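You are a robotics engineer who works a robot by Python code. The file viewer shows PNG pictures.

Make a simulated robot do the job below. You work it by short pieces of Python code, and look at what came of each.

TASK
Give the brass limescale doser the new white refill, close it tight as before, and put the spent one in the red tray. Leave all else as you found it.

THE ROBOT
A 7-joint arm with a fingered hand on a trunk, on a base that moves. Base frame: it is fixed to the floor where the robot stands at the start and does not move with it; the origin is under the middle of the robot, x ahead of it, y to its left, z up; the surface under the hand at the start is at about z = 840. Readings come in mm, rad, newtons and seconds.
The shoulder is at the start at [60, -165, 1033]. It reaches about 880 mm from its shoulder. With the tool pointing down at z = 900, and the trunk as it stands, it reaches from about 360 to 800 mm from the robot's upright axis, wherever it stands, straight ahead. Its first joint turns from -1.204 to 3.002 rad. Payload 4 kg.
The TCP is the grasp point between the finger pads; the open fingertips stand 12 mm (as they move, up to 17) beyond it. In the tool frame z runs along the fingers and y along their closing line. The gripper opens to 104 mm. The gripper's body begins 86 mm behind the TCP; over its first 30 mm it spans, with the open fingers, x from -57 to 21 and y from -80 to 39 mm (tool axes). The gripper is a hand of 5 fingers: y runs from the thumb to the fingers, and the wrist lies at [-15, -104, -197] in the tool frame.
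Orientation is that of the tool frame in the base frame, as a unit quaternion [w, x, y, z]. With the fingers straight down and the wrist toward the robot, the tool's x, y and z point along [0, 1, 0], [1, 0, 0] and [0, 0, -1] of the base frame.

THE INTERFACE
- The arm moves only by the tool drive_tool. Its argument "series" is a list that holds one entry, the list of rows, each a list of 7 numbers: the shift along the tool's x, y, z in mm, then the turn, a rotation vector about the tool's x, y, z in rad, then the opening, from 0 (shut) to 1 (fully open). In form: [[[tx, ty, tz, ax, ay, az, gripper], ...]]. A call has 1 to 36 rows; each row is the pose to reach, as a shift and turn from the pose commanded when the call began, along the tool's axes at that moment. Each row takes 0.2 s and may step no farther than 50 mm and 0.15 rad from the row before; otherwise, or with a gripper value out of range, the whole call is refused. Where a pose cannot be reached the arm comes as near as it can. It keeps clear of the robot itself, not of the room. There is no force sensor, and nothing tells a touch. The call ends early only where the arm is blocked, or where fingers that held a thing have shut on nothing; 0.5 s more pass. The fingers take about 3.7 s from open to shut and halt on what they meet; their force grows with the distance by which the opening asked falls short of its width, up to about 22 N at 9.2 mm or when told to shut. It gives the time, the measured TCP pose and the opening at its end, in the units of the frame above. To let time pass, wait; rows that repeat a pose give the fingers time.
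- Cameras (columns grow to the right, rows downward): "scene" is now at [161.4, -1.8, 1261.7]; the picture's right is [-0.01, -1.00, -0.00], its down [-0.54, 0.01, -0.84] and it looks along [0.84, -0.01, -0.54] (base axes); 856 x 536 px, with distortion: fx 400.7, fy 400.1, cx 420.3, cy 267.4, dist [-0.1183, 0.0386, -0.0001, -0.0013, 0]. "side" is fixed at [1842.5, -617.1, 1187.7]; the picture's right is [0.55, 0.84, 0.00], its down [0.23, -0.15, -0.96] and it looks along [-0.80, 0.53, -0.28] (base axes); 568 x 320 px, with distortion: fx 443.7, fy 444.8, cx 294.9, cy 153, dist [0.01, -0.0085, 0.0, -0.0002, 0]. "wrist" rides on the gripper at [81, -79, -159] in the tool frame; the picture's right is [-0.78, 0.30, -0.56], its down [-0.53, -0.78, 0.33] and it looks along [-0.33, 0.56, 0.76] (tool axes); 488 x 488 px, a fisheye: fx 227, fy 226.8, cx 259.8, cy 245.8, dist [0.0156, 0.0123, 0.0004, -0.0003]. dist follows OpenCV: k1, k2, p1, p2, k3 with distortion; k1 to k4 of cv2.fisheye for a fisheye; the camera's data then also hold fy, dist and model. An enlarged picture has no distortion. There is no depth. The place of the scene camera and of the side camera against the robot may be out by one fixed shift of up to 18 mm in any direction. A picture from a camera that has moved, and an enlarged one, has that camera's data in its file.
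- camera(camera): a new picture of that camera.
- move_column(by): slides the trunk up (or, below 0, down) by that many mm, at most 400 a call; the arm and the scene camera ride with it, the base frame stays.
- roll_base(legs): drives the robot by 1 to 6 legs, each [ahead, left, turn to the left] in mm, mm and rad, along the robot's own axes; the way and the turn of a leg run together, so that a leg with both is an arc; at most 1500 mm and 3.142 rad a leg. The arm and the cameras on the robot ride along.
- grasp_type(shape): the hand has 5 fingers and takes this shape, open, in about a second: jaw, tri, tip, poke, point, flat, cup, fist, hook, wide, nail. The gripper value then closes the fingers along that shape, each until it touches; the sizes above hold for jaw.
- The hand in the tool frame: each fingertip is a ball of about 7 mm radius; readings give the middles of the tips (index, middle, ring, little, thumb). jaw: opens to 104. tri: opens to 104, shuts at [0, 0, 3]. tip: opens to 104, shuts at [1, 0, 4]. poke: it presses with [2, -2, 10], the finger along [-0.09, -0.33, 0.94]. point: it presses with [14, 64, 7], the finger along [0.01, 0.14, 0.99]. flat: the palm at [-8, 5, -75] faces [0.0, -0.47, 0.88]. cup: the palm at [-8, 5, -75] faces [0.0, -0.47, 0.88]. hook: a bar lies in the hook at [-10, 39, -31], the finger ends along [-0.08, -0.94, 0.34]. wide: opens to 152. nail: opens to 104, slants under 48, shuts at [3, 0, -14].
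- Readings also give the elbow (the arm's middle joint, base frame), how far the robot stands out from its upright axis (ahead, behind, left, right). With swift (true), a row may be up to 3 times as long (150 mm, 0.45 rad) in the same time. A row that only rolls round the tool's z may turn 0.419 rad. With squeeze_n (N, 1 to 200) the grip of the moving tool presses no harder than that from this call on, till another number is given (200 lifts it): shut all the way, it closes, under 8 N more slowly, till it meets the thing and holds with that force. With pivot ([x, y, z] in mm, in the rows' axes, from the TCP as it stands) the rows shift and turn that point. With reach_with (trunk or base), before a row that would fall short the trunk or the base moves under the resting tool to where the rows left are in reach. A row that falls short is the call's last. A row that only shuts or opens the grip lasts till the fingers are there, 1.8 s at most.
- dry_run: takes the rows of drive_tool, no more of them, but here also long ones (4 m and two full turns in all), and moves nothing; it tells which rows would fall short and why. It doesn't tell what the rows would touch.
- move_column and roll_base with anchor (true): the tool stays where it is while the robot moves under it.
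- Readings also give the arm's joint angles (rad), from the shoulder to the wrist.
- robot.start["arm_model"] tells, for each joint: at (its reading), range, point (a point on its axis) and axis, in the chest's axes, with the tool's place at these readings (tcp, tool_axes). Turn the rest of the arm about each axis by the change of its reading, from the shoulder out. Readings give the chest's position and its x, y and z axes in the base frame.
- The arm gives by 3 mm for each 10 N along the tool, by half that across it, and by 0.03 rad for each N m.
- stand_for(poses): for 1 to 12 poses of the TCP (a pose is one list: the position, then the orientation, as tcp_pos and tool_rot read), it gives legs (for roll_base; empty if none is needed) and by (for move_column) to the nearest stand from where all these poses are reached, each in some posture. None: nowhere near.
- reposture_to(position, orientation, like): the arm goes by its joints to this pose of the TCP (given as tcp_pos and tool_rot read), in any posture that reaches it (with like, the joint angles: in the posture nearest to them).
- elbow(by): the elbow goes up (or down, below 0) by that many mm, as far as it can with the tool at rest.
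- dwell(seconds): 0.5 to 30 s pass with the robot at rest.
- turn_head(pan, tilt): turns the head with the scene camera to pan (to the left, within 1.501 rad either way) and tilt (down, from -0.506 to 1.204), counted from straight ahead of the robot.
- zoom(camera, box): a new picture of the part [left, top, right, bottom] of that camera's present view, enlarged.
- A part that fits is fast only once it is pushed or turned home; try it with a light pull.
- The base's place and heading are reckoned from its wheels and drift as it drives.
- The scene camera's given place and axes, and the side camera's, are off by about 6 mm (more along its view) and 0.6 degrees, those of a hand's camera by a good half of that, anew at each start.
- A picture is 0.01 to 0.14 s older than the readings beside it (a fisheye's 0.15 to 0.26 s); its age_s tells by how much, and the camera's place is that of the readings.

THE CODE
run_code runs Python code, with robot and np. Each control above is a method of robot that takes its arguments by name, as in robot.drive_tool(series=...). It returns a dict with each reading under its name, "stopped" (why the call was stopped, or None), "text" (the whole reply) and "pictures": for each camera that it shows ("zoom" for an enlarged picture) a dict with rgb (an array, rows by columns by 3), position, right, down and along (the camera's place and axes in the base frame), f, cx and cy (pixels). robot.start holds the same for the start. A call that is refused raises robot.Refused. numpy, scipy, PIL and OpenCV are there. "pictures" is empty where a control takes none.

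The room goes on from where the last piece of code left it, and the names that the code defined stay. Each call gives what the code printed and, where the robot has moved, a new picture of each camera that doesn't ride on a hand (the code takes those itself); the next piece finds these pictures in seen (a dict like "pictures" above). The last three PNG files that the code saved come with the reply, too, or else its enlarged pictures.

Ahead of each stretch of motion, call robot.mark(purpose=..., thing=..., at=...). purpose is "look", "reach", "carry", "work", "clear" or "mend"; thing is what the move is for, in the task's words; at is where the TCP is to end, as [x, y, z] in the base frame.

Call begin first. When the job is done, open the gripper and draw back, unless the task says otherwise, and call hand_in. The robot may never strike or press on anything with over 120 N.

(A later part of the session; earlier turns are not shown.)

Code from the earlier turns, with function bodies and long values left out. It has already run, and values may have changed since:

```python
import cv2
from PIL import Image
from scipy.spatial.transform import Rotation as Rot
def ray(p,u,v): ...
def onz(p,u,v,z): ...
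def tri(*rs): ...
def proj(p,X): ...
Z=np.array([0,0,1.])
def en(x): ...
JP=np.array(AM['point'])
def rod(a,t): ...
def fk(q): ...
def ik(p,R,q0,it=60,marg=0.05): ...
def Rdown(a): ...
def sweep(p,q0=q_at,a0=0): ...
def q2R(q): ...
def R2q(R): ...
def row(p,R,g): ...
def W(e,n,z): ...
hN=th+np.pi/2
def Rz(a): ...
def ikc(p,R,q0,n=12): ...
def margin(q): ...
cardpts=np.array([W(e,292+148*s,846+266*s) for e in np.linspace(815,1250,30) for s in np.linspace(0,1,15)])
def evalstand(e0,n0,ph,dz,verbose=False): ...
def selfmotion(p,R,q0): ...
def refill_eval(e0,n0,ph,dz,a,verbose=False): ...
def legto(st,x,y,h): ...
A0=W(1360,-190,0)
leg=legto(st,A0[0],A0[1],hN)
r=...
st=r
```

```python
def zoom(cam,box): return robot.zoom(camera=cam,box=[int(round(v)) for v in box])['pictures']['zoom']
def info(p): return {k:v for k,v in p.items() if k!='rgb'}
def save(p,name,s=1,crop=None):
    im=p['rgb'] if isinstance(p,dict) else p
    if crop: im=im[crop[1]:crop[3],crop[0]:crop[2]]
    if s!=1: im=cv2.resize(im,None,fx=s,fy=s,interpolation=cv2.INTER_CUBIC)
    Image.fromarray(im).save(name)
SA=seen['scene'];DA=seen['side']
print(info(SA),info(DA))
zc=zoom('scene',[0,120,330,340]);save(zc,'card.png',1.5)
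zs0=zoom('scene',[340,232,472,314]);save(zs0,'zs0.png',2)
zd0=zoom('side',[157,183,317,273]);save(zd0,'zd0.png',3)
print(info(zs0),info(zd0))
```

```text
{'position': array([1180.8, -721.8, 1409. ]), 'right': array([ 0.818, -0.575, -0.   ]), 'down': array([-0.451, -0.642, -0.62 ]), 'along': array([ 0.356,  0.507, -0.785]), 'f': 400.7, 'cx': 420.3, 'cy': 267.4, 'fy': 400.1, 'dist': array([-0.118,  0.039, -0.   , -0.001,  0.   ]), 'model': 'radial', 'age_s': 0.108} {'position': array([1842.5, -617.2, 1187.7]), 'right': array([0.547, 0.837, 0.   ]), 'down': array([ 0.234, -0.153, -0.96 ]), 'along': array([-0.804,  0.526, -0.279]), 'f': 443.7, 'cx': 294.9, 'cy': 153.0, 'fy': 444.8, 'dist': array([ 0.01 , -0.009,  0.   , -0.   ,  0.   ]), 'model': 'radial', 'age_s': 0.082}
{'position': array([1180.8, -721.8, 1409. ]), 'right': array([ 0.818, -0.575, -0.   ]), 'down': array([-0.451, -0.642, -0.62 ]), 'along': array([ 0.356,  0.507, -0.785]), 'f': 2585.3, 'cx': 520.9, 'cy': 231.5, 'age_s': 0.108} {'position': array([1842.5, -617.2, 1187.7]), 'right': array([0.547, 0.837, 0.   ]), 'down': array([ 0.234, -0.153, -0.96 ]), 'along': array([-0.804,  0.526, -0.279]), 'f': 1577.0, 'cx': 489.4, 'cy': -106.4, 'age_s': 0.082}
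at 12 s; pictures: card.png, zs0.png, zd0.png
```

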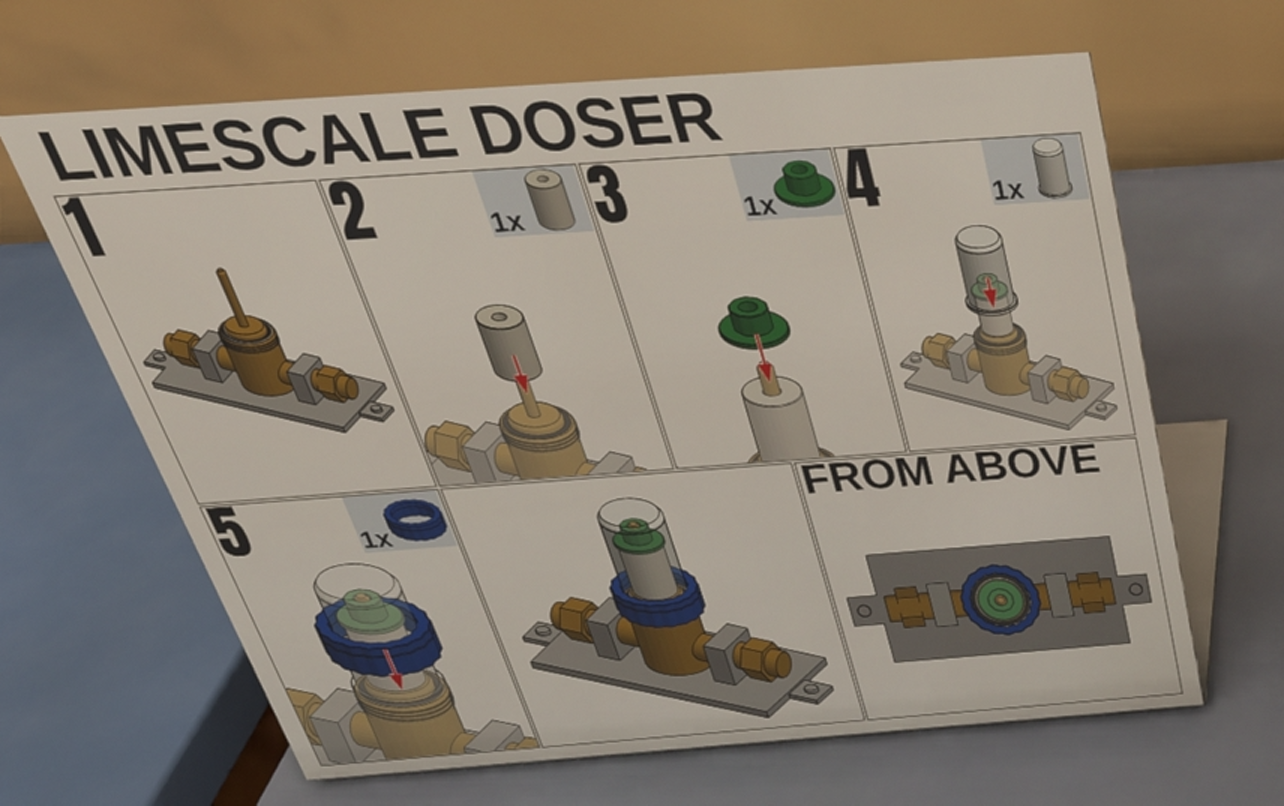

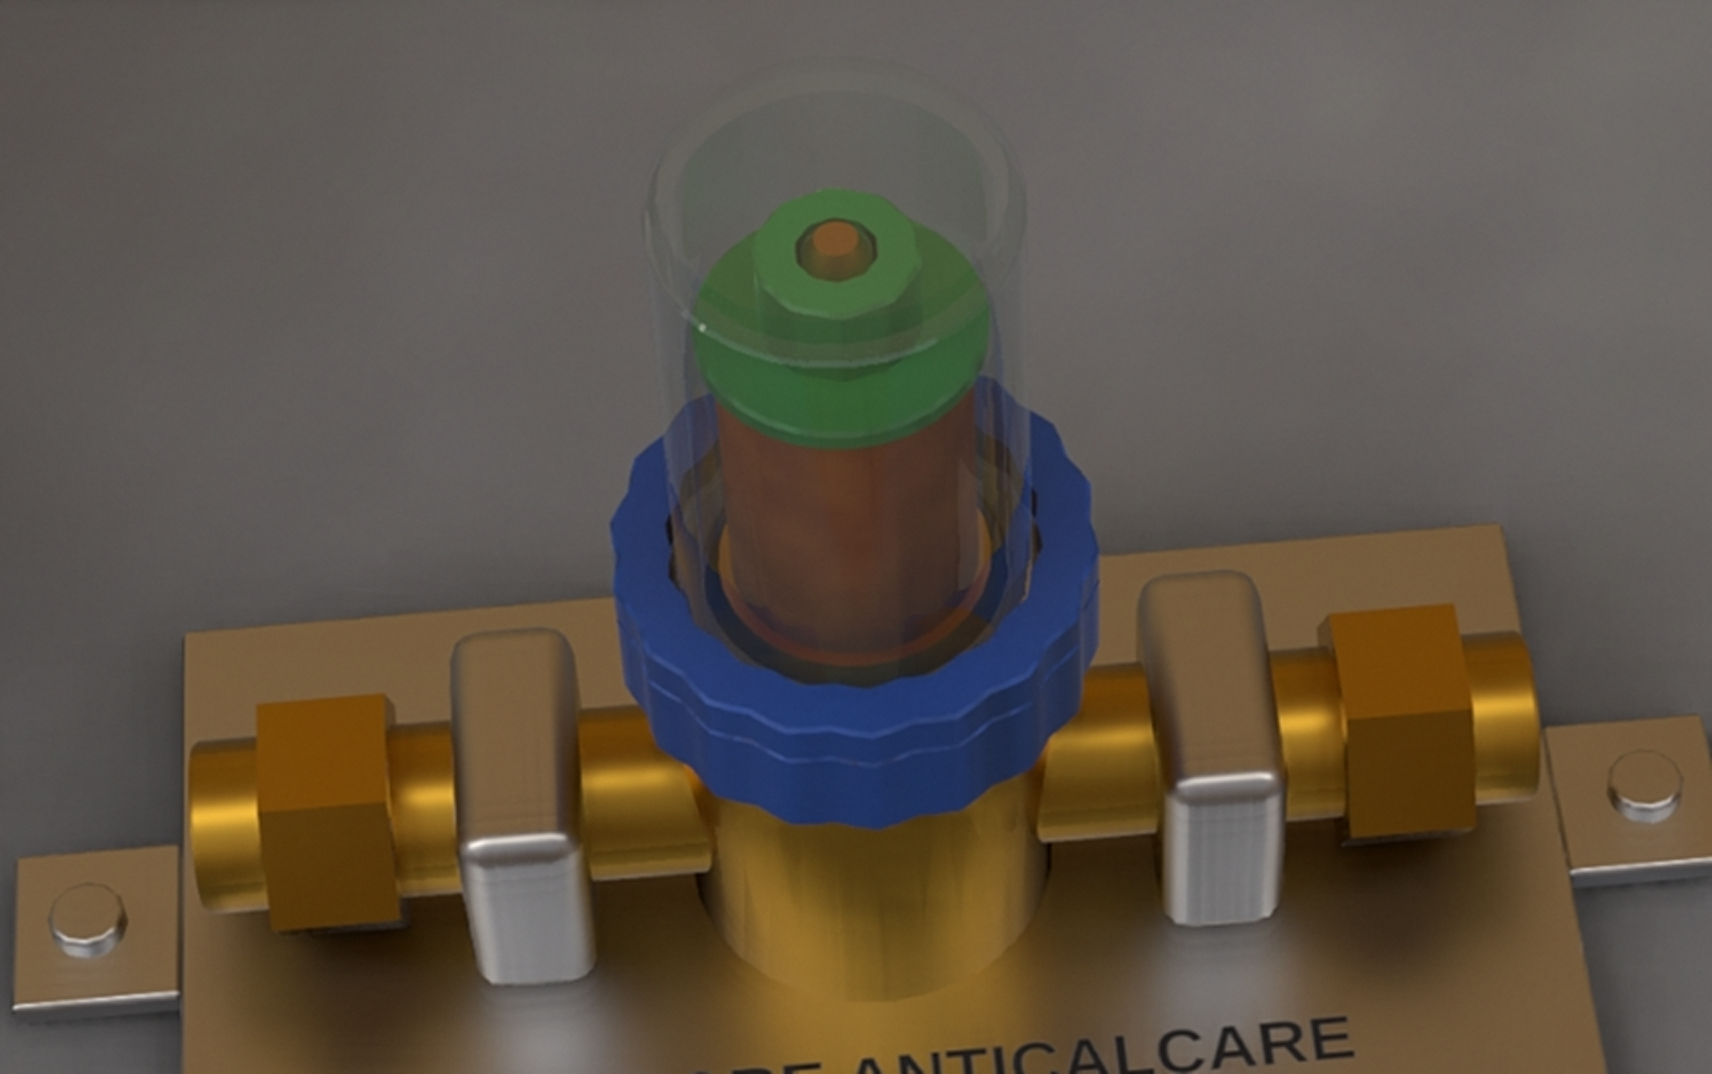

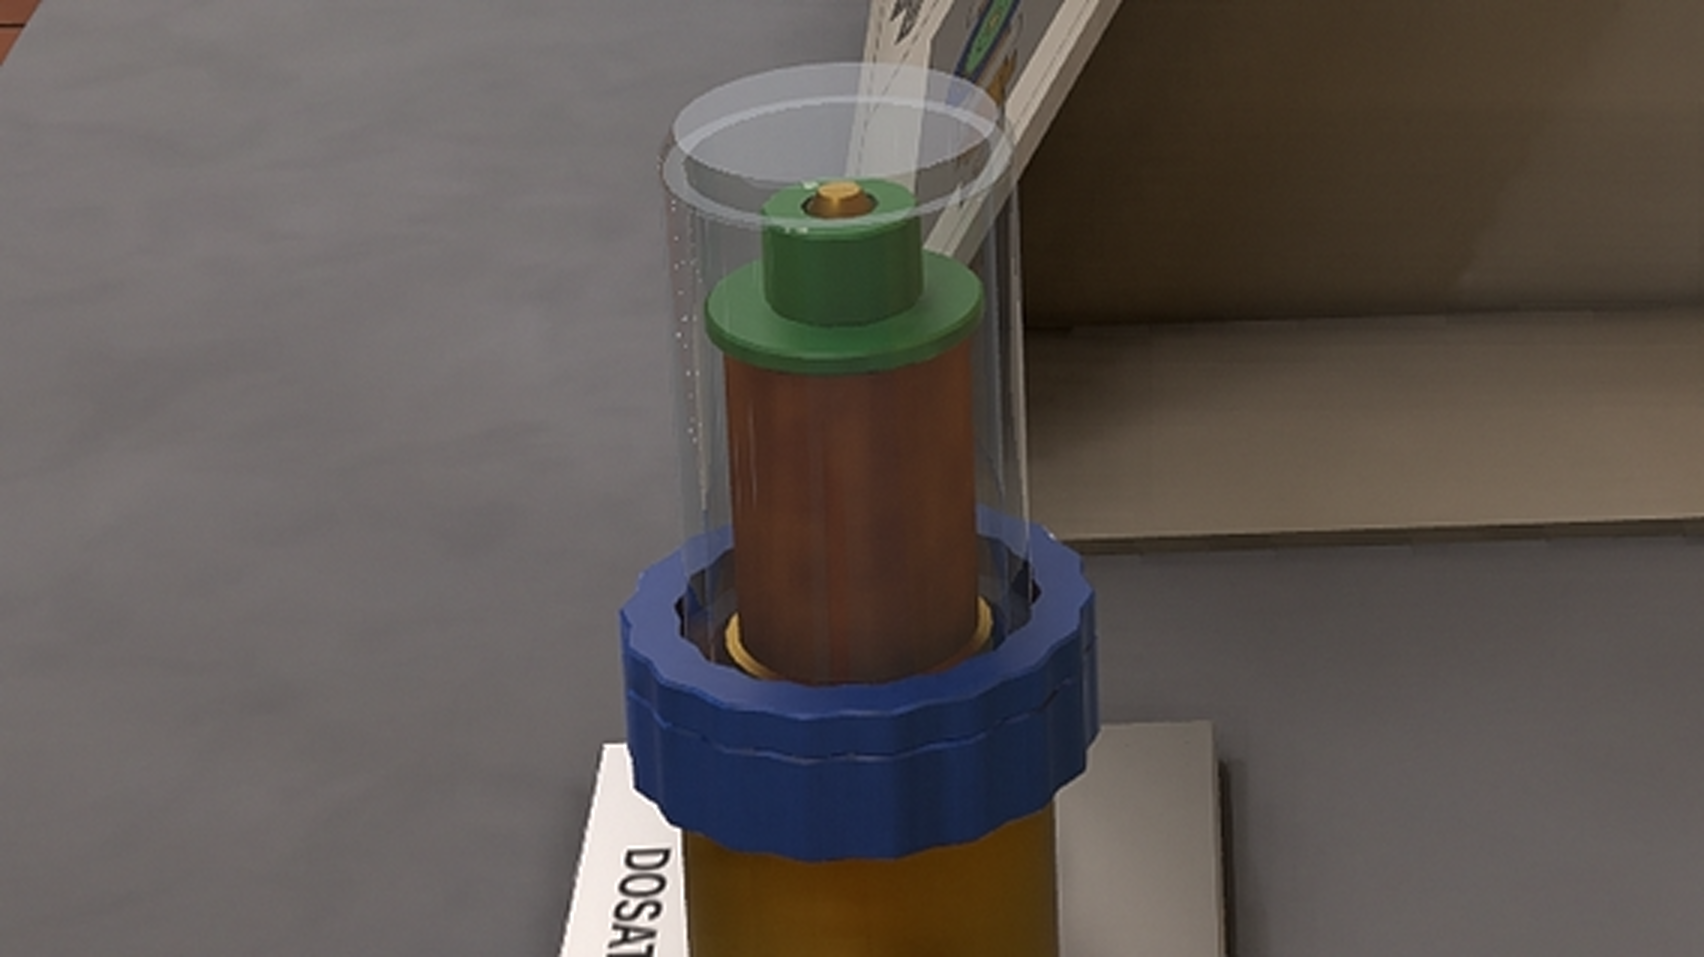

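```python
REFBOX_D=[190,218,285,272]; REFBOX_S=[340,232,472,314]; BOX_D=[157,183,317,273]
refD=zoom('side',REFBOX_D); refD2=zoom('side',[190,185,285,239])
def U(u,v,s): return ((u+.5)/s-.5,(v+.5)/s-.5)
x,e=tri(ray(zs0,*U(836,238,2)),ray(zd0,*U(840,190,3)));print(x,e,en(x))
RODTOP=x
# per-camera axis points
def closest(r,x): o,d=r; return o+d*((x-o)@d)
aS=closest(ray(zs0,*U(836,238,2)),x); aD=closest(ray(zd0,*U(840,190,3)),x);print(en(aS),en(aD))
def circ(p,s,l,r_,ax):
    c=((l[0]+r_[0])/2,(l[1]+r_[1])/2)
    X,e=tri(ray(p,*U(*c,s)),(ax,Z))
    a=onz(p,*U(*l,s),X[2]);b=onz(p,*U(*r_,s),X[2])
    return round(X[2]-ax[2],1),round(np.linalg.norm(a-b),1),e[0]
for n,l,r_ in [('cuptop',(674,130),(999,115)),('cupsh',(659,170),(1017,155)),('knobtop',(762,211),(919,204)),('hole',(804,207),(876,204)),('flange',(705,311),(984,297)),('nuttop',(620,622),(1096,597)),('seat',(727,640),(993,622))]:
    print(n,circ(zd0,3,l,r_,aD))
def ring(c,r,n=90):
    t=np.linspace(0,2*np.pi,n,endpoint=False); return np.array(c)+r*np.stack([np.cos(t),np.sin(t),0*t],1)
def overlay(p,name,rings=(),pts=(),s=2,crop=None):
    im=cv2.resize(p['rgb'],None,fx=s,fy=s,interpolation=cv2.INTER_CUBIC).copy()
    for c,r_ in rings:
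        for u,v in (proj(p,ring(c,r_))+.5)*s-.5: cv2.circle(im,(int(round(u)),int(round(v))),1,(255,255,0),-1)
    for X in pts:
        u,v=(proj(p,X)[0]+.5)*s-.5; cv2.drawMarker(im,(int(round(u)),int(round(v))),(255,0,0),cv2.MARKER_CROSS,14,1)
    if crop: im=im[crop[1]:crop[3],crop[0]:crop[2]]
    Image.fromarray(im).save(name)
G=[(8.5,18.5),(-2.2,9),(-14.5,16),(-57,28.5),(-76,28.5),(-60,16),(-127,22.5)]
overlay(zd0,'o1.png',[(aD+Z*h,r_) for h,r_ in G],s=3)
overlay(zs0,'o2.png',[(aS+Z*h,r_) for h,r_ in G],s=2)
```

```text
[1376.957 -401.252  977.353] [1.99, 1.99] [1398.845  316.619  977.353]
[1399.444  315.175  976.128] [1398.245  318.063  978.577]
cuptop (np.float64(8.4), np.float64(37.1), 0.05)
cupsh (np.float64(3.4), np.float64(41.0), 0.05)
knobtop (np.float64(-2.2), np.float64(18.0), 0.01)
hole (np.float64(-1.9), np.float64(8.3), 0.04)
flange (np.float64(-14.3), np.float64(32.2), 0.0)
nuttop (np.float64(-53.5), np.float64(56.1), 0.07)
seat (np.float64(-56.4), np.float64(31.4), 0.14)
at 12 s; pictures: o1.png, o2.png
```

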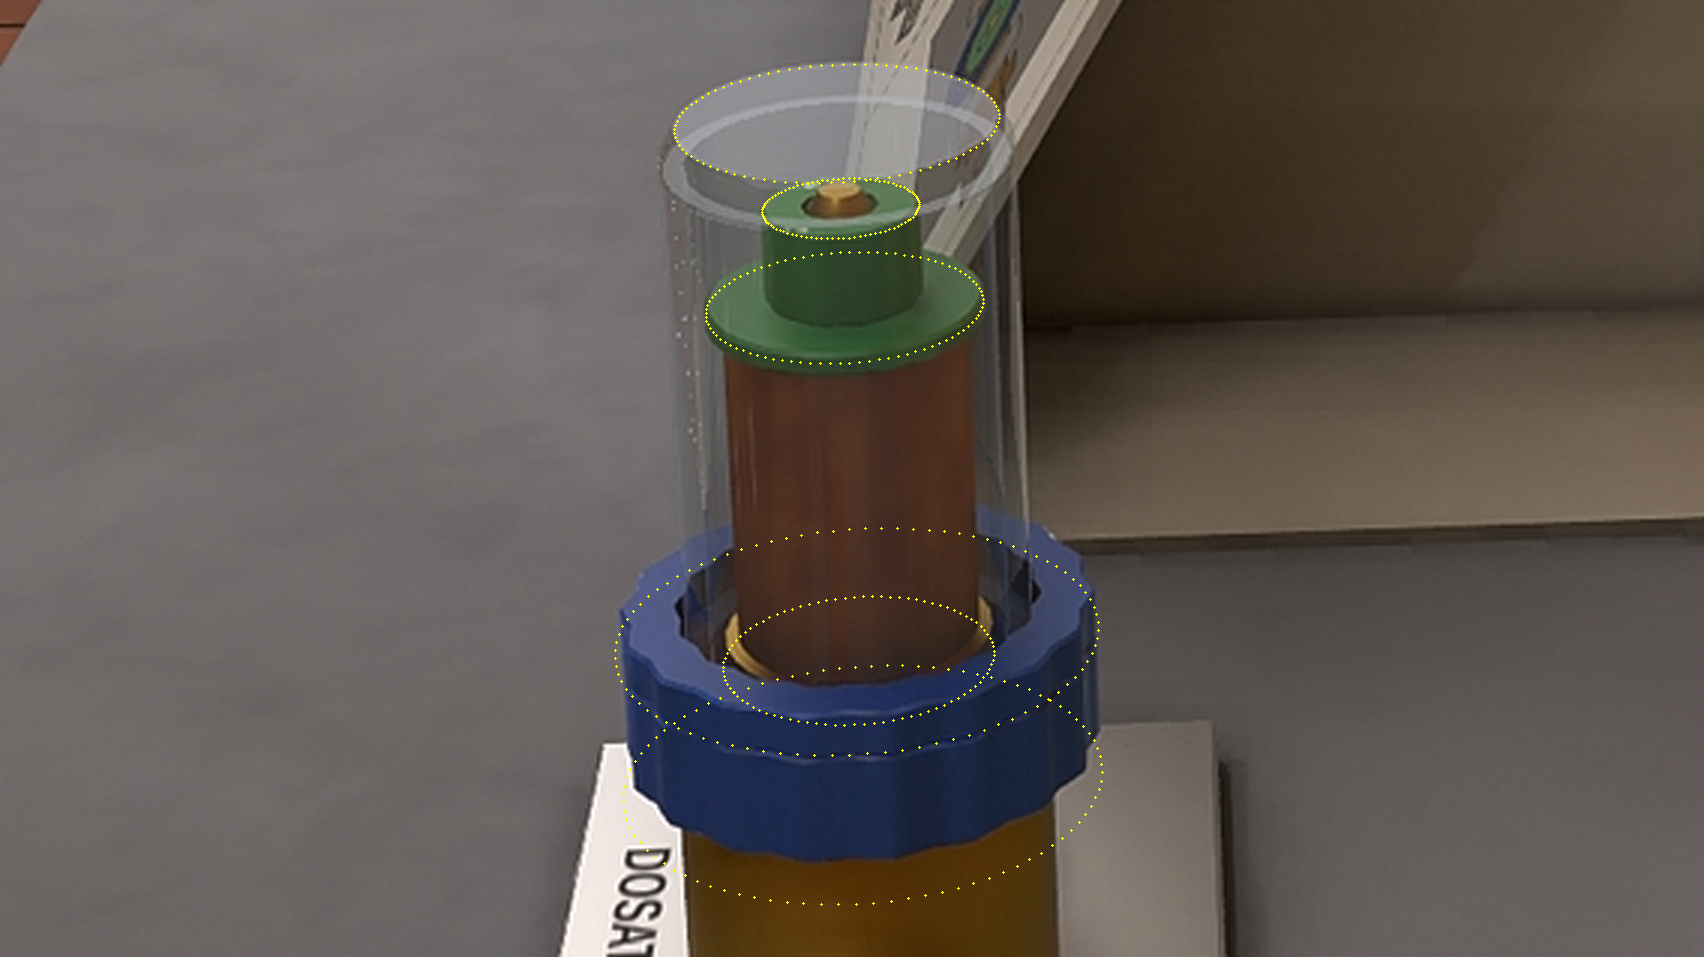

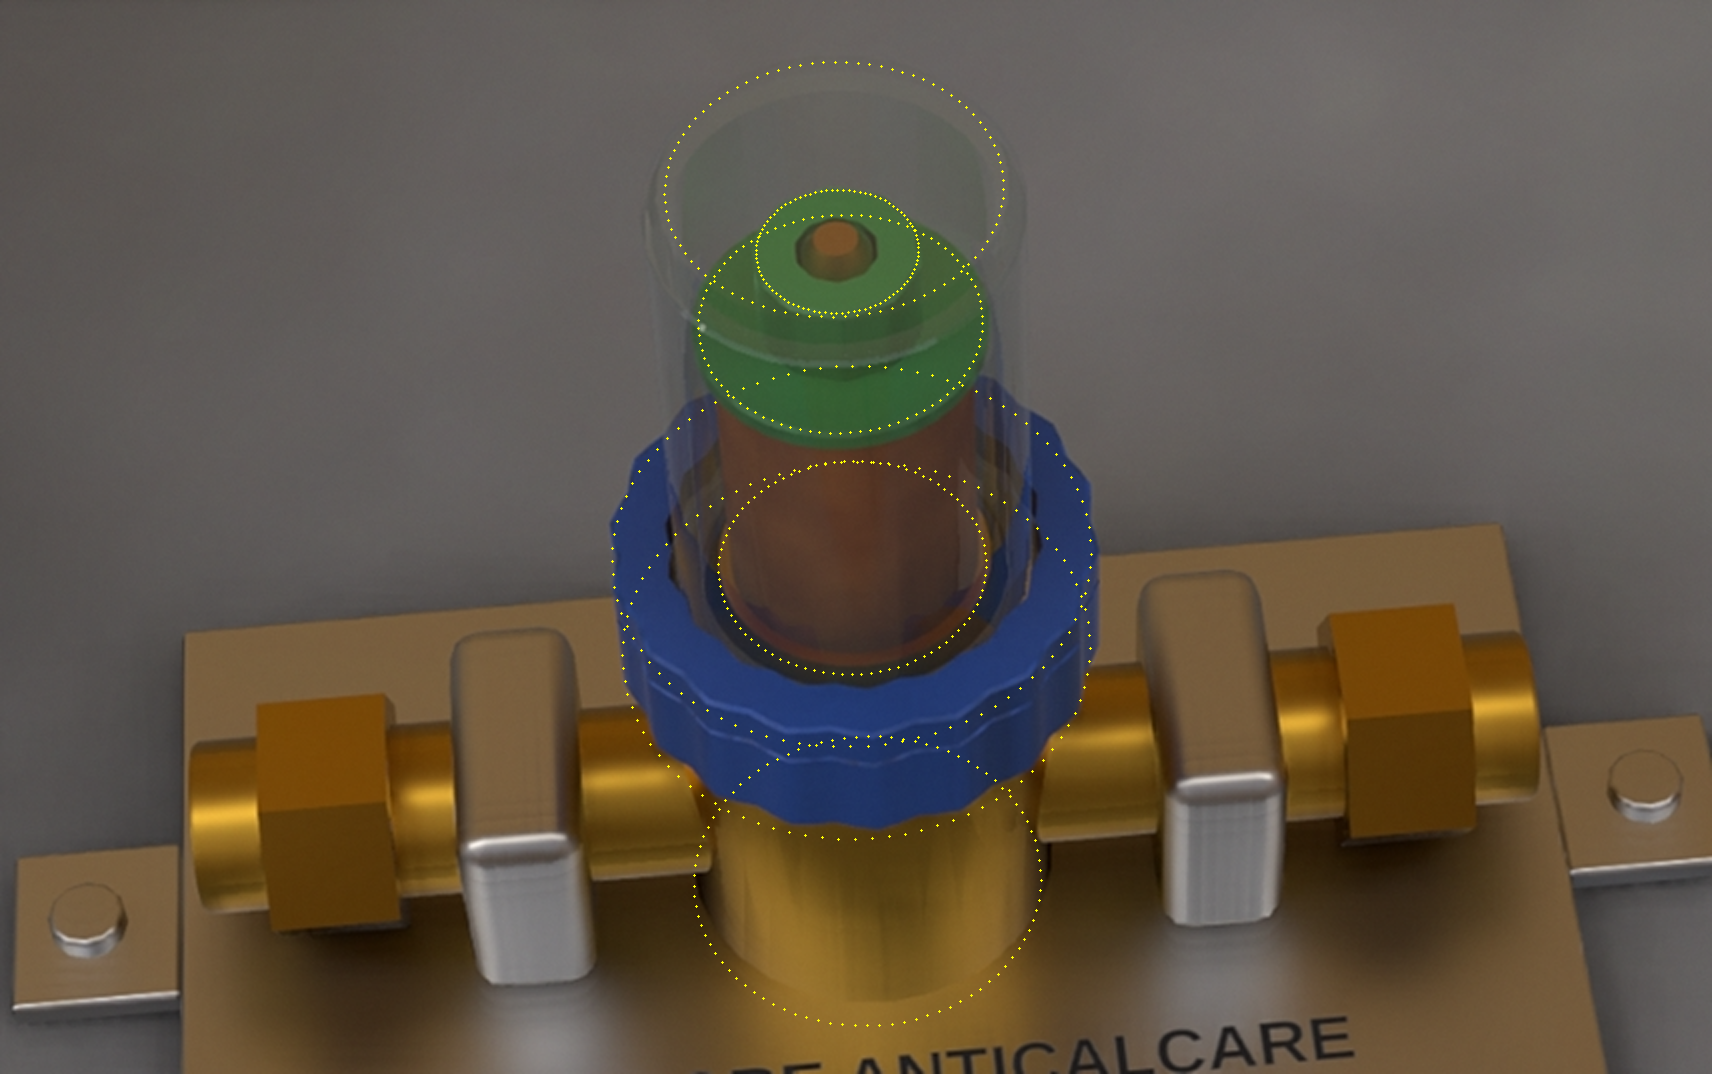

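```python
w0=robot.camera(camera='wrist')['pictures']['wrist'];print(info(w0))
Pc=np.array(st['tcp_pos'],float); Rc=q2R(st['tool_rot'])
def tips(st): return np.array(st['tcp_pos'])+np.array(st['fingertips'])@q2R(st['tool_rot']).T
overlay(w0,'w0.png',pts=tips(st),s=2)
def RA(a): return Rdown(hN+np.radians(a))
H=RODTOP+Z*60
rows=[row(H,RA(-30),0.8),row(RODTOP-Z*55,RA(-30),0.8)]+[row(RODTOP-Z*55,RA(a),0.55) for a in (0,45,90,135,160)]
print(robot.dry_run(series=[rows])['text'])
```

```text
{'position': array([1006.6, -512.5, 1501.1]), 'right': array([ 0.824, -0.121,  0.553]), 'down': array([ 0.084, -0.94 , -0.332]), 'along': array([ 0.56 ,  0.32 , -0.764]), 'f': 227.0, 'cx': 259.8, 'cy': 245.8, 'fy': 226.8, 'dist': array([ 0.016,  0.012,  0.   , -0.   ]), 'model': 'fisheye', 'age_s': 0.201}
every row is in reach
fingertips at the last pose, as now bent (base frame): [[1336.0, -443.0, 920.0], [1324.0, -431.0, 919.0], [1312.0, -418.0, 923.0], [1304.0, -406.0, 942.0], [1420.0, -362.0, 921.0]]
at 12 s; pictures: scene, side, w0.png
```

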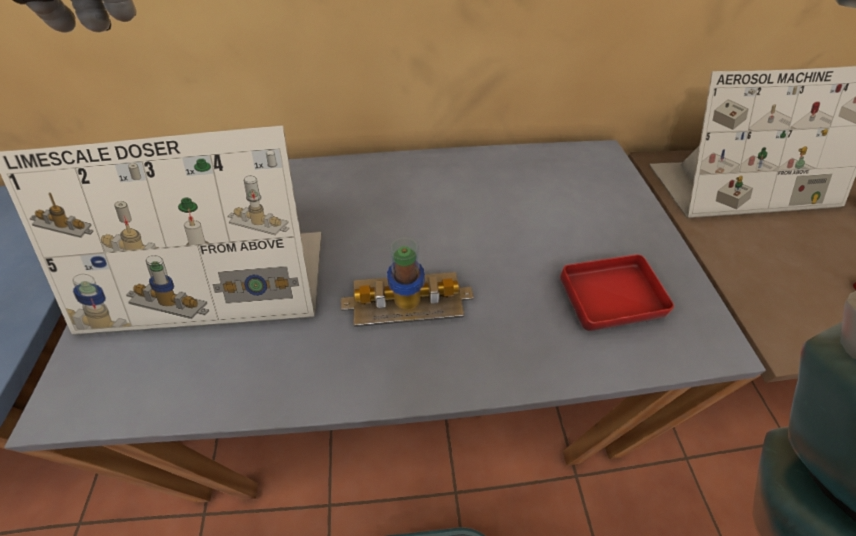

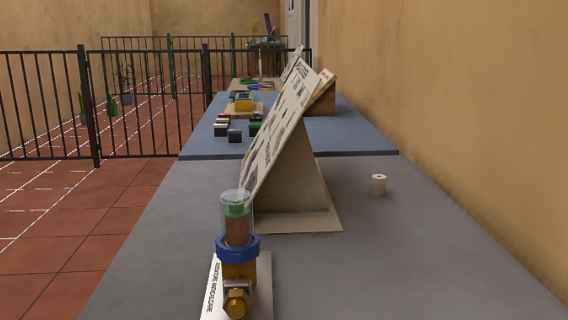

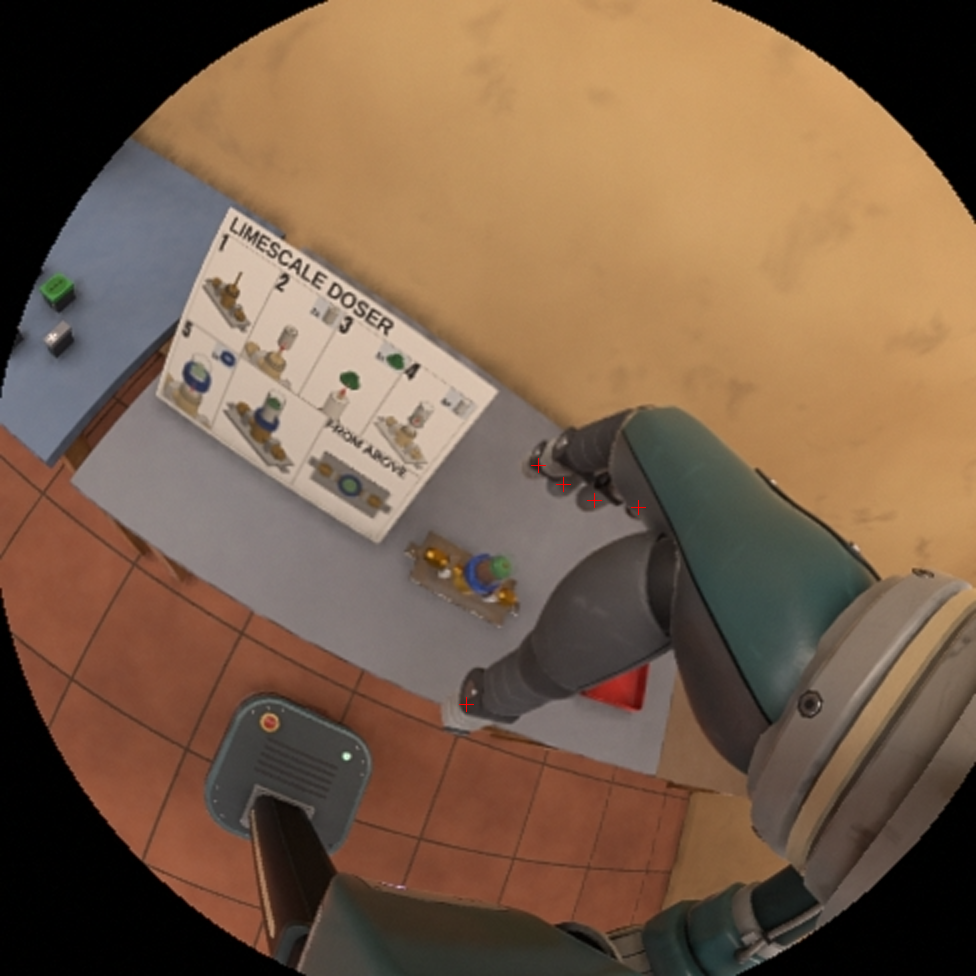

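```python
from scipy.spatial.transform import Slerp
LOG=[]
def upd(r,sync=False,quiet=False):
    global st,Pc,Rc
    st=r;LOG.append({k:v for k,v in r.items() if k!='pictures'})
    P=np.array(r['tcp_pos'],float);R=q2R(r['tool_rot'])
    if not quiet:
        print('t',r['time_s'],'tcp',en(P),'err',en(P-Pc),'rot err',en(Rot.from_matrix(R@Rc.T).as_rotvec()),'w',r['width'],'stop',r['stopped'])
        print('  q',r['joint angles'],'elb',en(r['elbow']).round(),'chest',r['chest position'],'\n  tips',r['fingertips'])
        ex=[k for k in r if k not in robot.start]
        if ex: print('  extra',{k:r[k] for k in ex})
    if sync or r['stopped']: Pc,Rc=P,R
def sync():
    global Pc,Rc
    Pc=np.array(st['tcp_pos'],float);Rc=q2R(st['tool_rot'])
Gc=1.0
def plan(wps,v=40,w=0.13,blend=25,ease=True):
    # wps: list of (P,R,g); rounded corners, eased ends
    Ps=[Pc]+[np.array(x[0],float) for x in wps];Rs=[Rc]+[x[1] for x in wps];gs=[Gc]+[x[2] for x in wps]
    vs=[x[3] if len(x)>3 else v for x in wps]
    d=[max(np.linalg.norm(Ps[i+1]-Ps[i])/vs[i],Rot.from_matrix(Rs[i].T@Rs[i+1]).magnitude()/w,1e-3) for i in range(len(wps))]
    T=np.r_[0,np.cumsum(d)];sl=Slerp(T,Rot.from_matrix(np.array(Rs)))
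    n=max(1,int(np.ceil(T[-1]+(1 if ease and T[-1]>1.5 else 0))))
    stp=np.ones(n)
    if ease and n>2: stp[0]=stp[-1]=0.5
    ts=np.minimum(np.cumsum(stp)/stp.sum()*T[-1],T[-1])
    return [(np.array([np.interp(t,T,[p[k] for p in Ps]) for k in range(3)]),sl(t).as_matrix(),float(np.interp(t,T,gs))) for t in ts]
def run(poses,dry=False,quiet=False,**kw):
    global Pc,Rc,Gc
    assert len(poses)<=36,len(poses)
    rows=[row(*p) for p in poses]
    if dry:
        t=robot.dry_run(series=[rows])['text'];print(len(rows),t.split('fingertips')[0]);return t.startswith('every row')
    r=robot.drive_tool(series=[rows],**kw)
    Pc,Rc,Gc=poses[-1]
    upd(r,quiet=quiet);return r
def mark(p,t,at): robot.mark(purpose=p,thing=t,at=[float(v) for v in at])
H=RODTOP+Z*35
mark('reach','blue ring nut of the limescale doser',RODTOP-Z*54)
upd(robot.grasp_type(shape='tri'),sync=True)
r=run(plan([(H+Z*60,RA(0),1),(H,RA(0),1,25)],v=45))
print(r['pictures'].keys())
```

```text
t 12.5 tcp [1209.695  118.762 1341.9  ] err [-0.942  0.049  0.5  ] rot err [0. 0. 0.] w 102.4 stop None
  q [2.405, 0.024, -1.251, 1.644, 1.792, -1.873, 1.686] elb [1525.   83. 1469.] chest [1104.2, -840.3, 1213.4] 
  tips [[8.2, 58.0, 3.5], [-9.4, 59.1, 4.0], [-25.3, -7.3, -52.6], [-36.0, -9.0, -55.5], [0.1, -59.7, 2.6]]
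t 15.8 tcp [1398.529  319.133 1014.1  ] err [-0.316  2.514  1.747] rot err [ 0.001 -0.004  0.001] w 102.2 stop None
  q [1.841, 0.597, -1.881, 2.059, 1.028, -1.285, 1.583] elb [1713.  137. 1284.] chest [1106.5, -839.2, 1212.6] 
  tips [[8.2, 58.0, 3.5], [-9.4, 59.1, 4.0], [-25.6, -6.8, -54.5], [-36.2, -7.7, -62.5], [-0.7, -59.9, 1.9]]
  extra {"joints allow a turn about the tool's z of": [2.269, -4.014]}
dict_keys([])
at 16 s; pictures: scene, side
```

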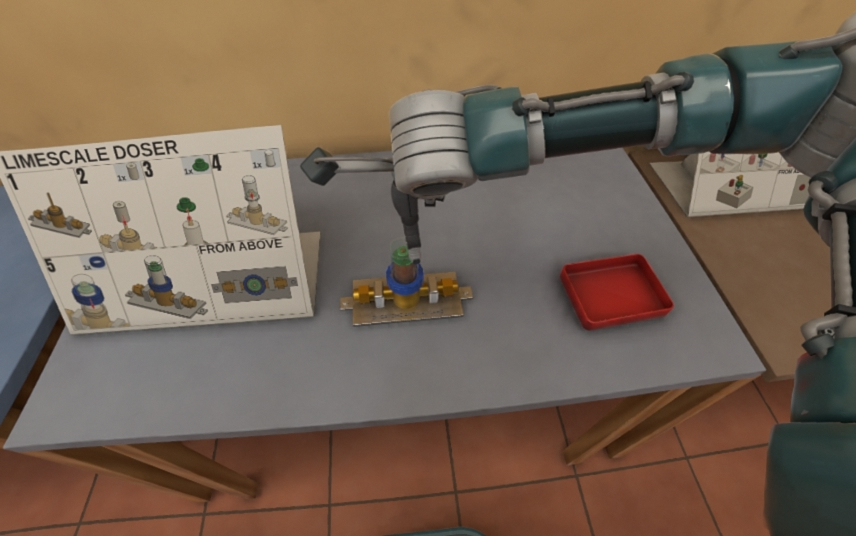

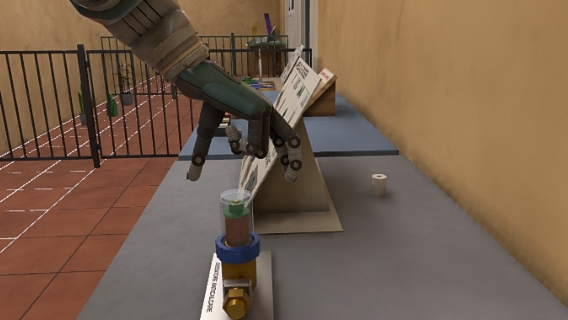

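```python
zd1=zoom('side',[150,80,340,215]);overlay(zd1,'o1.png',pts=tips(st),s=3)
zs1=zoom('scene',[340,212,472,294]);overlay(zs1,'o2.png',pts=list(tips(st))+[aS],s=1.5)
w1=robot.camera(camera='wrist')['pictures']['wrist']
zw1=zoom('wrist',[180,200,360,380]);overlay(zw1,'o3.png',pts=list(tips(st))+[RODTOP],s=2.5)
st1=st;print(info(zw1),info(zs1))
```

```text
{'position': array([1267.1, -428.5, 1171.4]), 'right': array([ 0.821, -0.115,  0.56 ]), 'down': array([ 0.095, -0.939, -0.331]), 'along': array([ 0.564,  0.325, -0.759]), 'f': 514.5, 'cx': 212.8, 'cy': 115.6, 'age_s': 0.183} {'position': array([1183.2, -721.7, 1408. ]), 'right': array([ 0.818, -0.575, -0.002]), 'down': array([-0.452, -0.642, -0.619]), 'along': array([ 0.355,  0.507, -0.785]), 'f': 2585.3, 'cx': 520.9, 'cy': 362.1, 'age_s': 0.09}
at 16 s; pictures: o1.png, o2.png, o3.png
```

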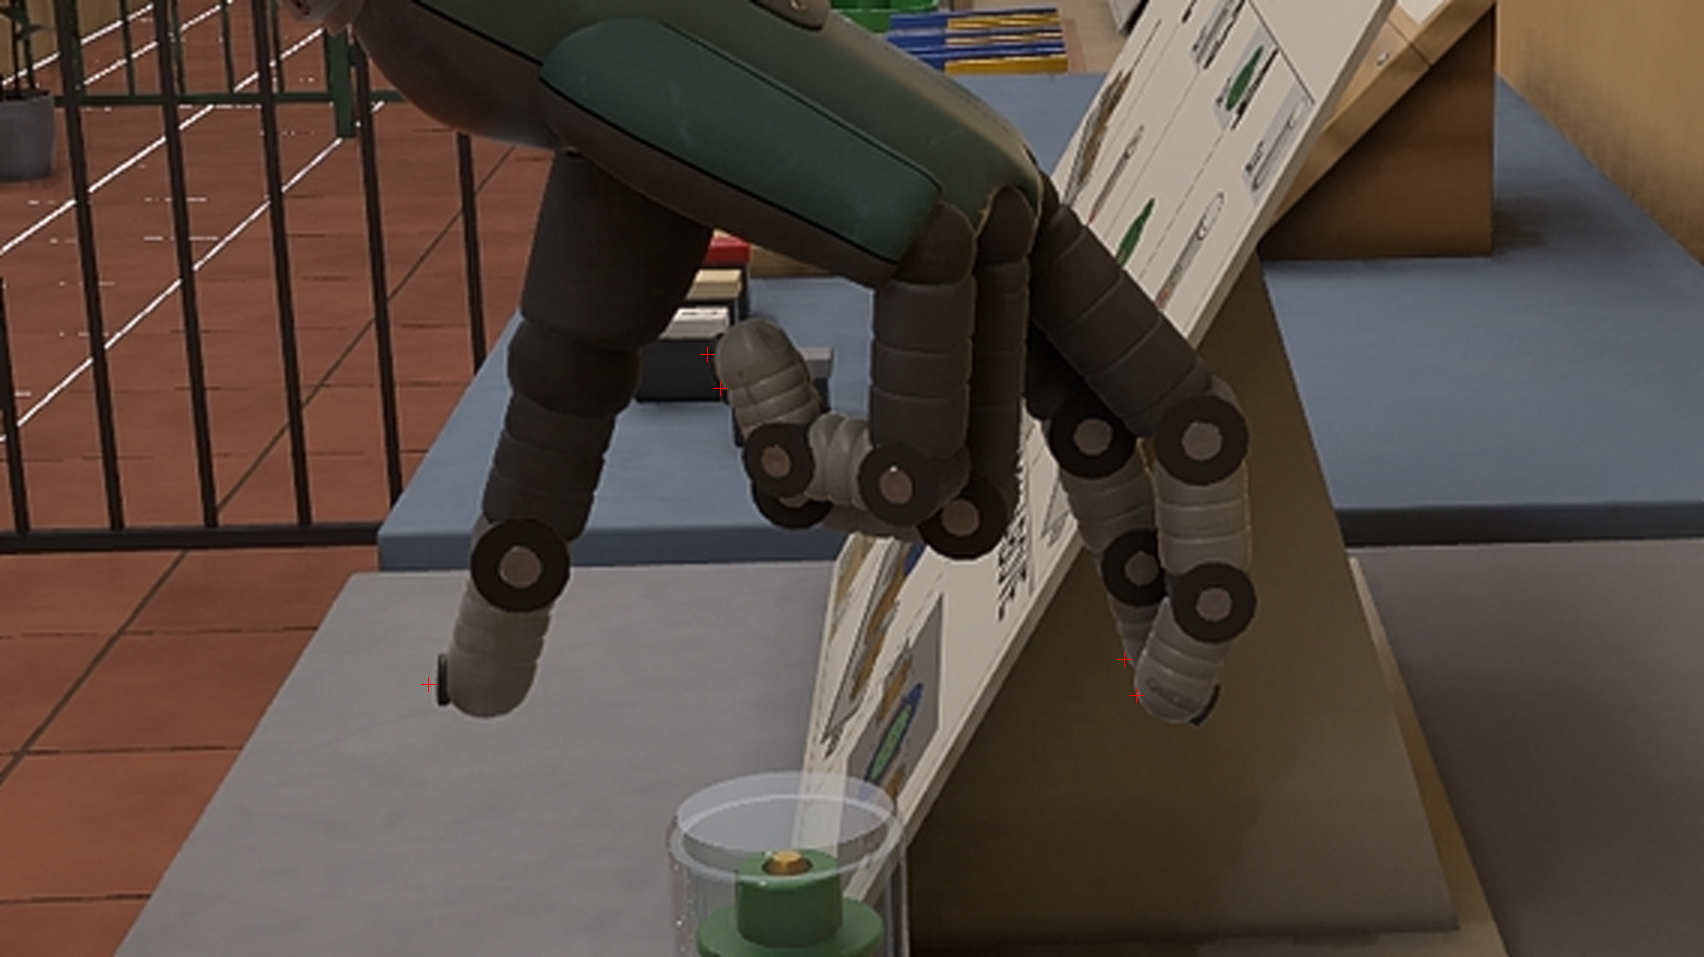

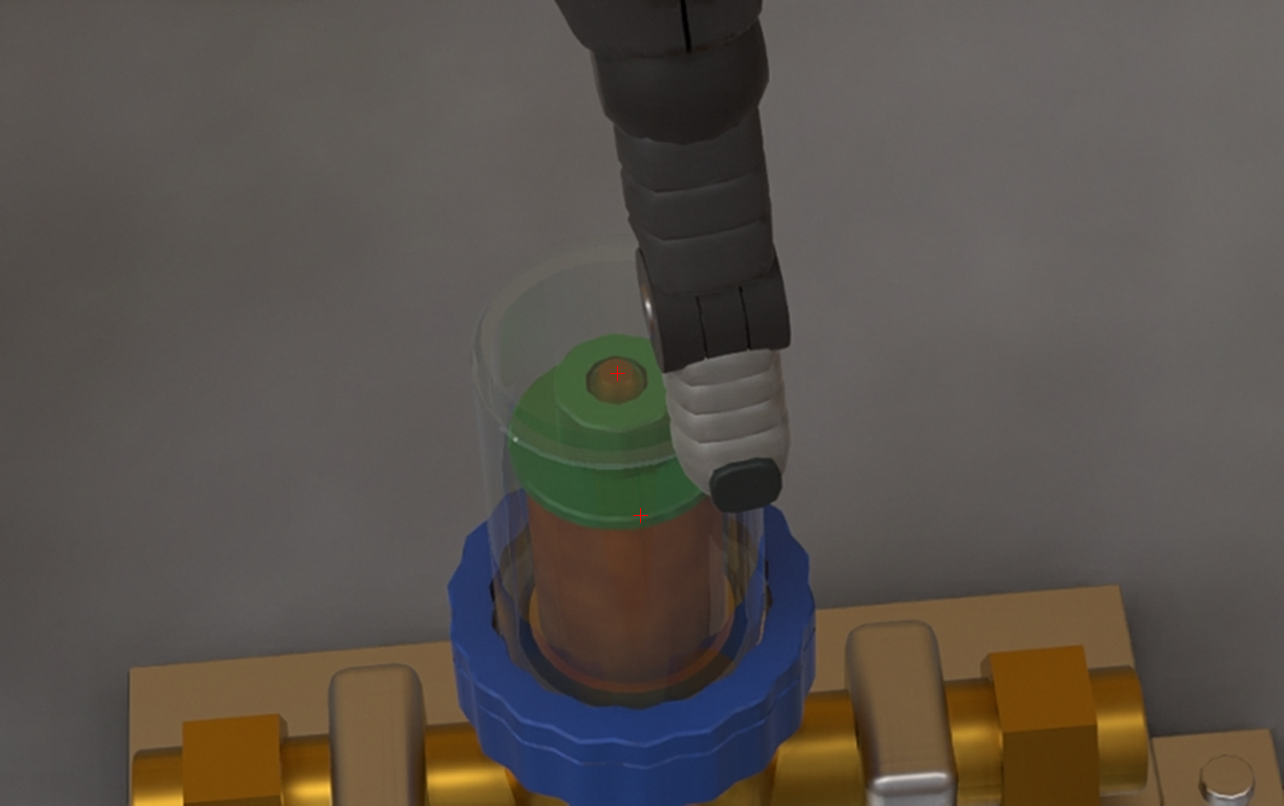

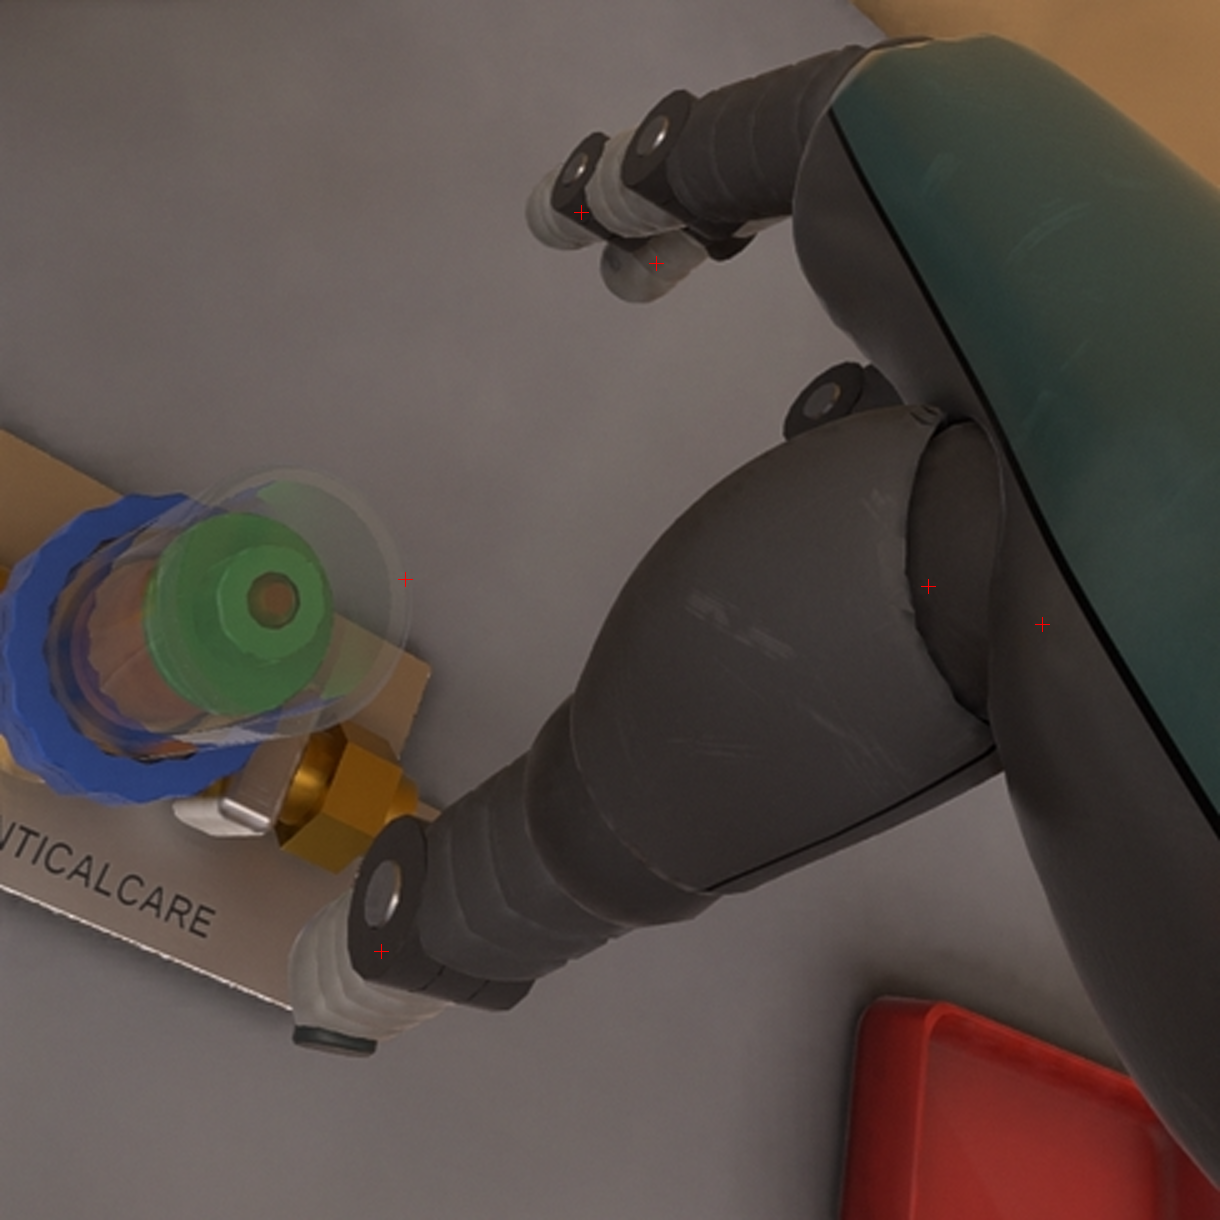

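```python
from scipy.optimize import least_squares
CAL={k:np.zeros(6) for k in ('scene','side','wrist')}
def fix(p,cam,c=None):
    c=CAL[cam] if c is None else c
    M=np.stack([p['right'],p['down'],p['along']],1); u,_,vt=np.linalg.svd(M);M=u@vt
    M2=M@Rot.from_rotvec(c[3:]).as_matrix()
    q=dict(p);q['position']=np.array(p['position'])+M@c[:3];q['right'],q['down'],q['along']=M2.T
    return q
T1=tips(st1)
OBS=[('side',zd1,U(489,674,3),T1[4],.7),('side',zd1,U(1177,683,3),T1[1],.5),('side',zd1,U(756,358,3),T1[3],.7),('side',zd1,U(787,858,3),'rod',.3),
('scene',zs1,U(731,446,1.5),T1[4],.7),('scene',zs1,U(617,372,1.5),'rod',.3),('scene',zs0,U(836,238,2),'rod',.7),
('wrist',zw1,U(565,211,2.5),T1[0],.4),('wrist',zw1,U(640,264,2.5),T1[1],.4),('wrist',zw1,U(350,970,2.5),T1[4],.7),('wrist',zw1,U(279,600,2.5),'rod',.3),('wrist',w0,U(502,566,2),'rod',2.5)]
def resid(cam,p,uv,X,c):
    q=fix(p,cam,c);d=(X-q['position'])@q['along']
    if 'fish' in str(p.get('model')): d=np.linalg.norm(X-q['position'])
    return (proj(q,X)[0]-np.array(uv))/p['f']*d
def bundle(OBS,pts0,show=True):
    names=list(pts0);cams=list(CAL)
    sig={'scene':[10]*3+[.01]*3,'side':[15]*3+[.012]*3,'wrist':[3,3,4]+[.006]*3}
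    def f(x,raw=False):
        C={k:x[6*i:6*i+6] for i,k in enumerate(cams)};P={k:x[18+3*i:21+3*i] for i,k in enumerate(names)}
        r=[resid(c,p,uv,P[X] if isinstance(X,str) else (P[X[0]]+X[1] if isinstance(X,tuple) else X),C[c])/(1 if raw else s) for c,p,uv,X,s in OBS]
        if raw:return C,P,r
        return np.concatenate(r+[C[k]/sig[k] for k in cams])
    x0=np.concatenate([CAL[k] for k in cams]+[pts0[k] for k in names])
    s=least_squares(f,x0,x_scale=np.r_[np.tile([1,1,1,.002,.002,.002],3),np.ones(3*len(names))])
    C,P,r=f(s.x,True);cov=np.linalg.inv(s.jac.T@s.jac)
    if show:
        for o,e in zip(OBS,r): print(o[0],o[3] if isinstance(o[3],(str,tuple)) else 'tip',e)
    for k in C: print(k,C[k])
    for i,k in enumerate(names): print(k,en(P[k]),'+-',np.sqrt(np.diag(cov))[18+3*i:21+3*i])
    return C,P
C,P=bundle(OBS,{'rod':RODTOP});CAL.update(C);ROD=P['rod']
# palm outline in the tool frame
q=fix(zd1,'side');Rt=q2R(st['tool_rot']);Pt=np.array(st['tcp_pos'])
def ontool(q,uv,x):
    o,d=ray(q,*uv);o=Rt.T@(o-Pt);d=Rt.T@d;return o+d*(x-o[0])/d[0]
for uv,x in [((875,288),-42),((710,230),-42),((710,230),0),((640,350),0),((1030,400),8),((960,558),-26)]: print(ontool(q,U(*uv,3),x))
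q=fix(zw1,'wrist')
for uv in [(793,220),(830,310),(880,370)]: print([ontool(q,U(*uv,2.5),x) for x in (15,5,-5)])
```

```text
side tip [-0.249  0.33 ]
side tip [-0.182  0.099]
side tip [ 0.457 -0.534]
side rod [0.027 0.001]
scene tip [ 0.362 -0.345]
scene rod [-0.061  0.079]
scene rod [-0.069 -0.059]
wrist tip [-0.206  0.047]
wrist tip [ 0.004 -0.03 ]
wrist tip [ 0.183 -0.098]
wrist rod [0.04  0.029]
wrist rod [ 3.616 -1.134]
scene [-7.61   5.596 -0.975 -0.008 -0.009 -0.002]
side [ -2.268  -2.78  -13.57   -0.007  -0.008   0.004]
wrist [ 1.206  0.507  4.212  0.003  0.009 -0.005]
rod [1385.759  308.212  970.749] +- [0.477 0.398 0.61 ]
[-42.     11.17  -74.063]
[-42.   -13.78 -83.74]
[  0.    -17.673 -75.543]
[  0.    -30.47  -55.222]
[  8.     35.188 -42.847]
[-26.     22.765 -24.904]
[array([ 15.   ,  14.668, -68.698]), array([  5.   ,  28.917, -55.295]), array([ -5.   ,  43.167, -41.893])]
[array([ 15.   ,  -1.404, -77.706]), array([  5.   ,  10.349, -65.703]), array([ -5.   ,  22.103, -53.7  ])]
[array([ 15.   , -11.323, -85.775]), array([  5.   ,  -1.11 , -75.025]), array([ -5.   ,   9.103, -64.275])]
at 16 s; pictures: none, as the robot has not moved
```

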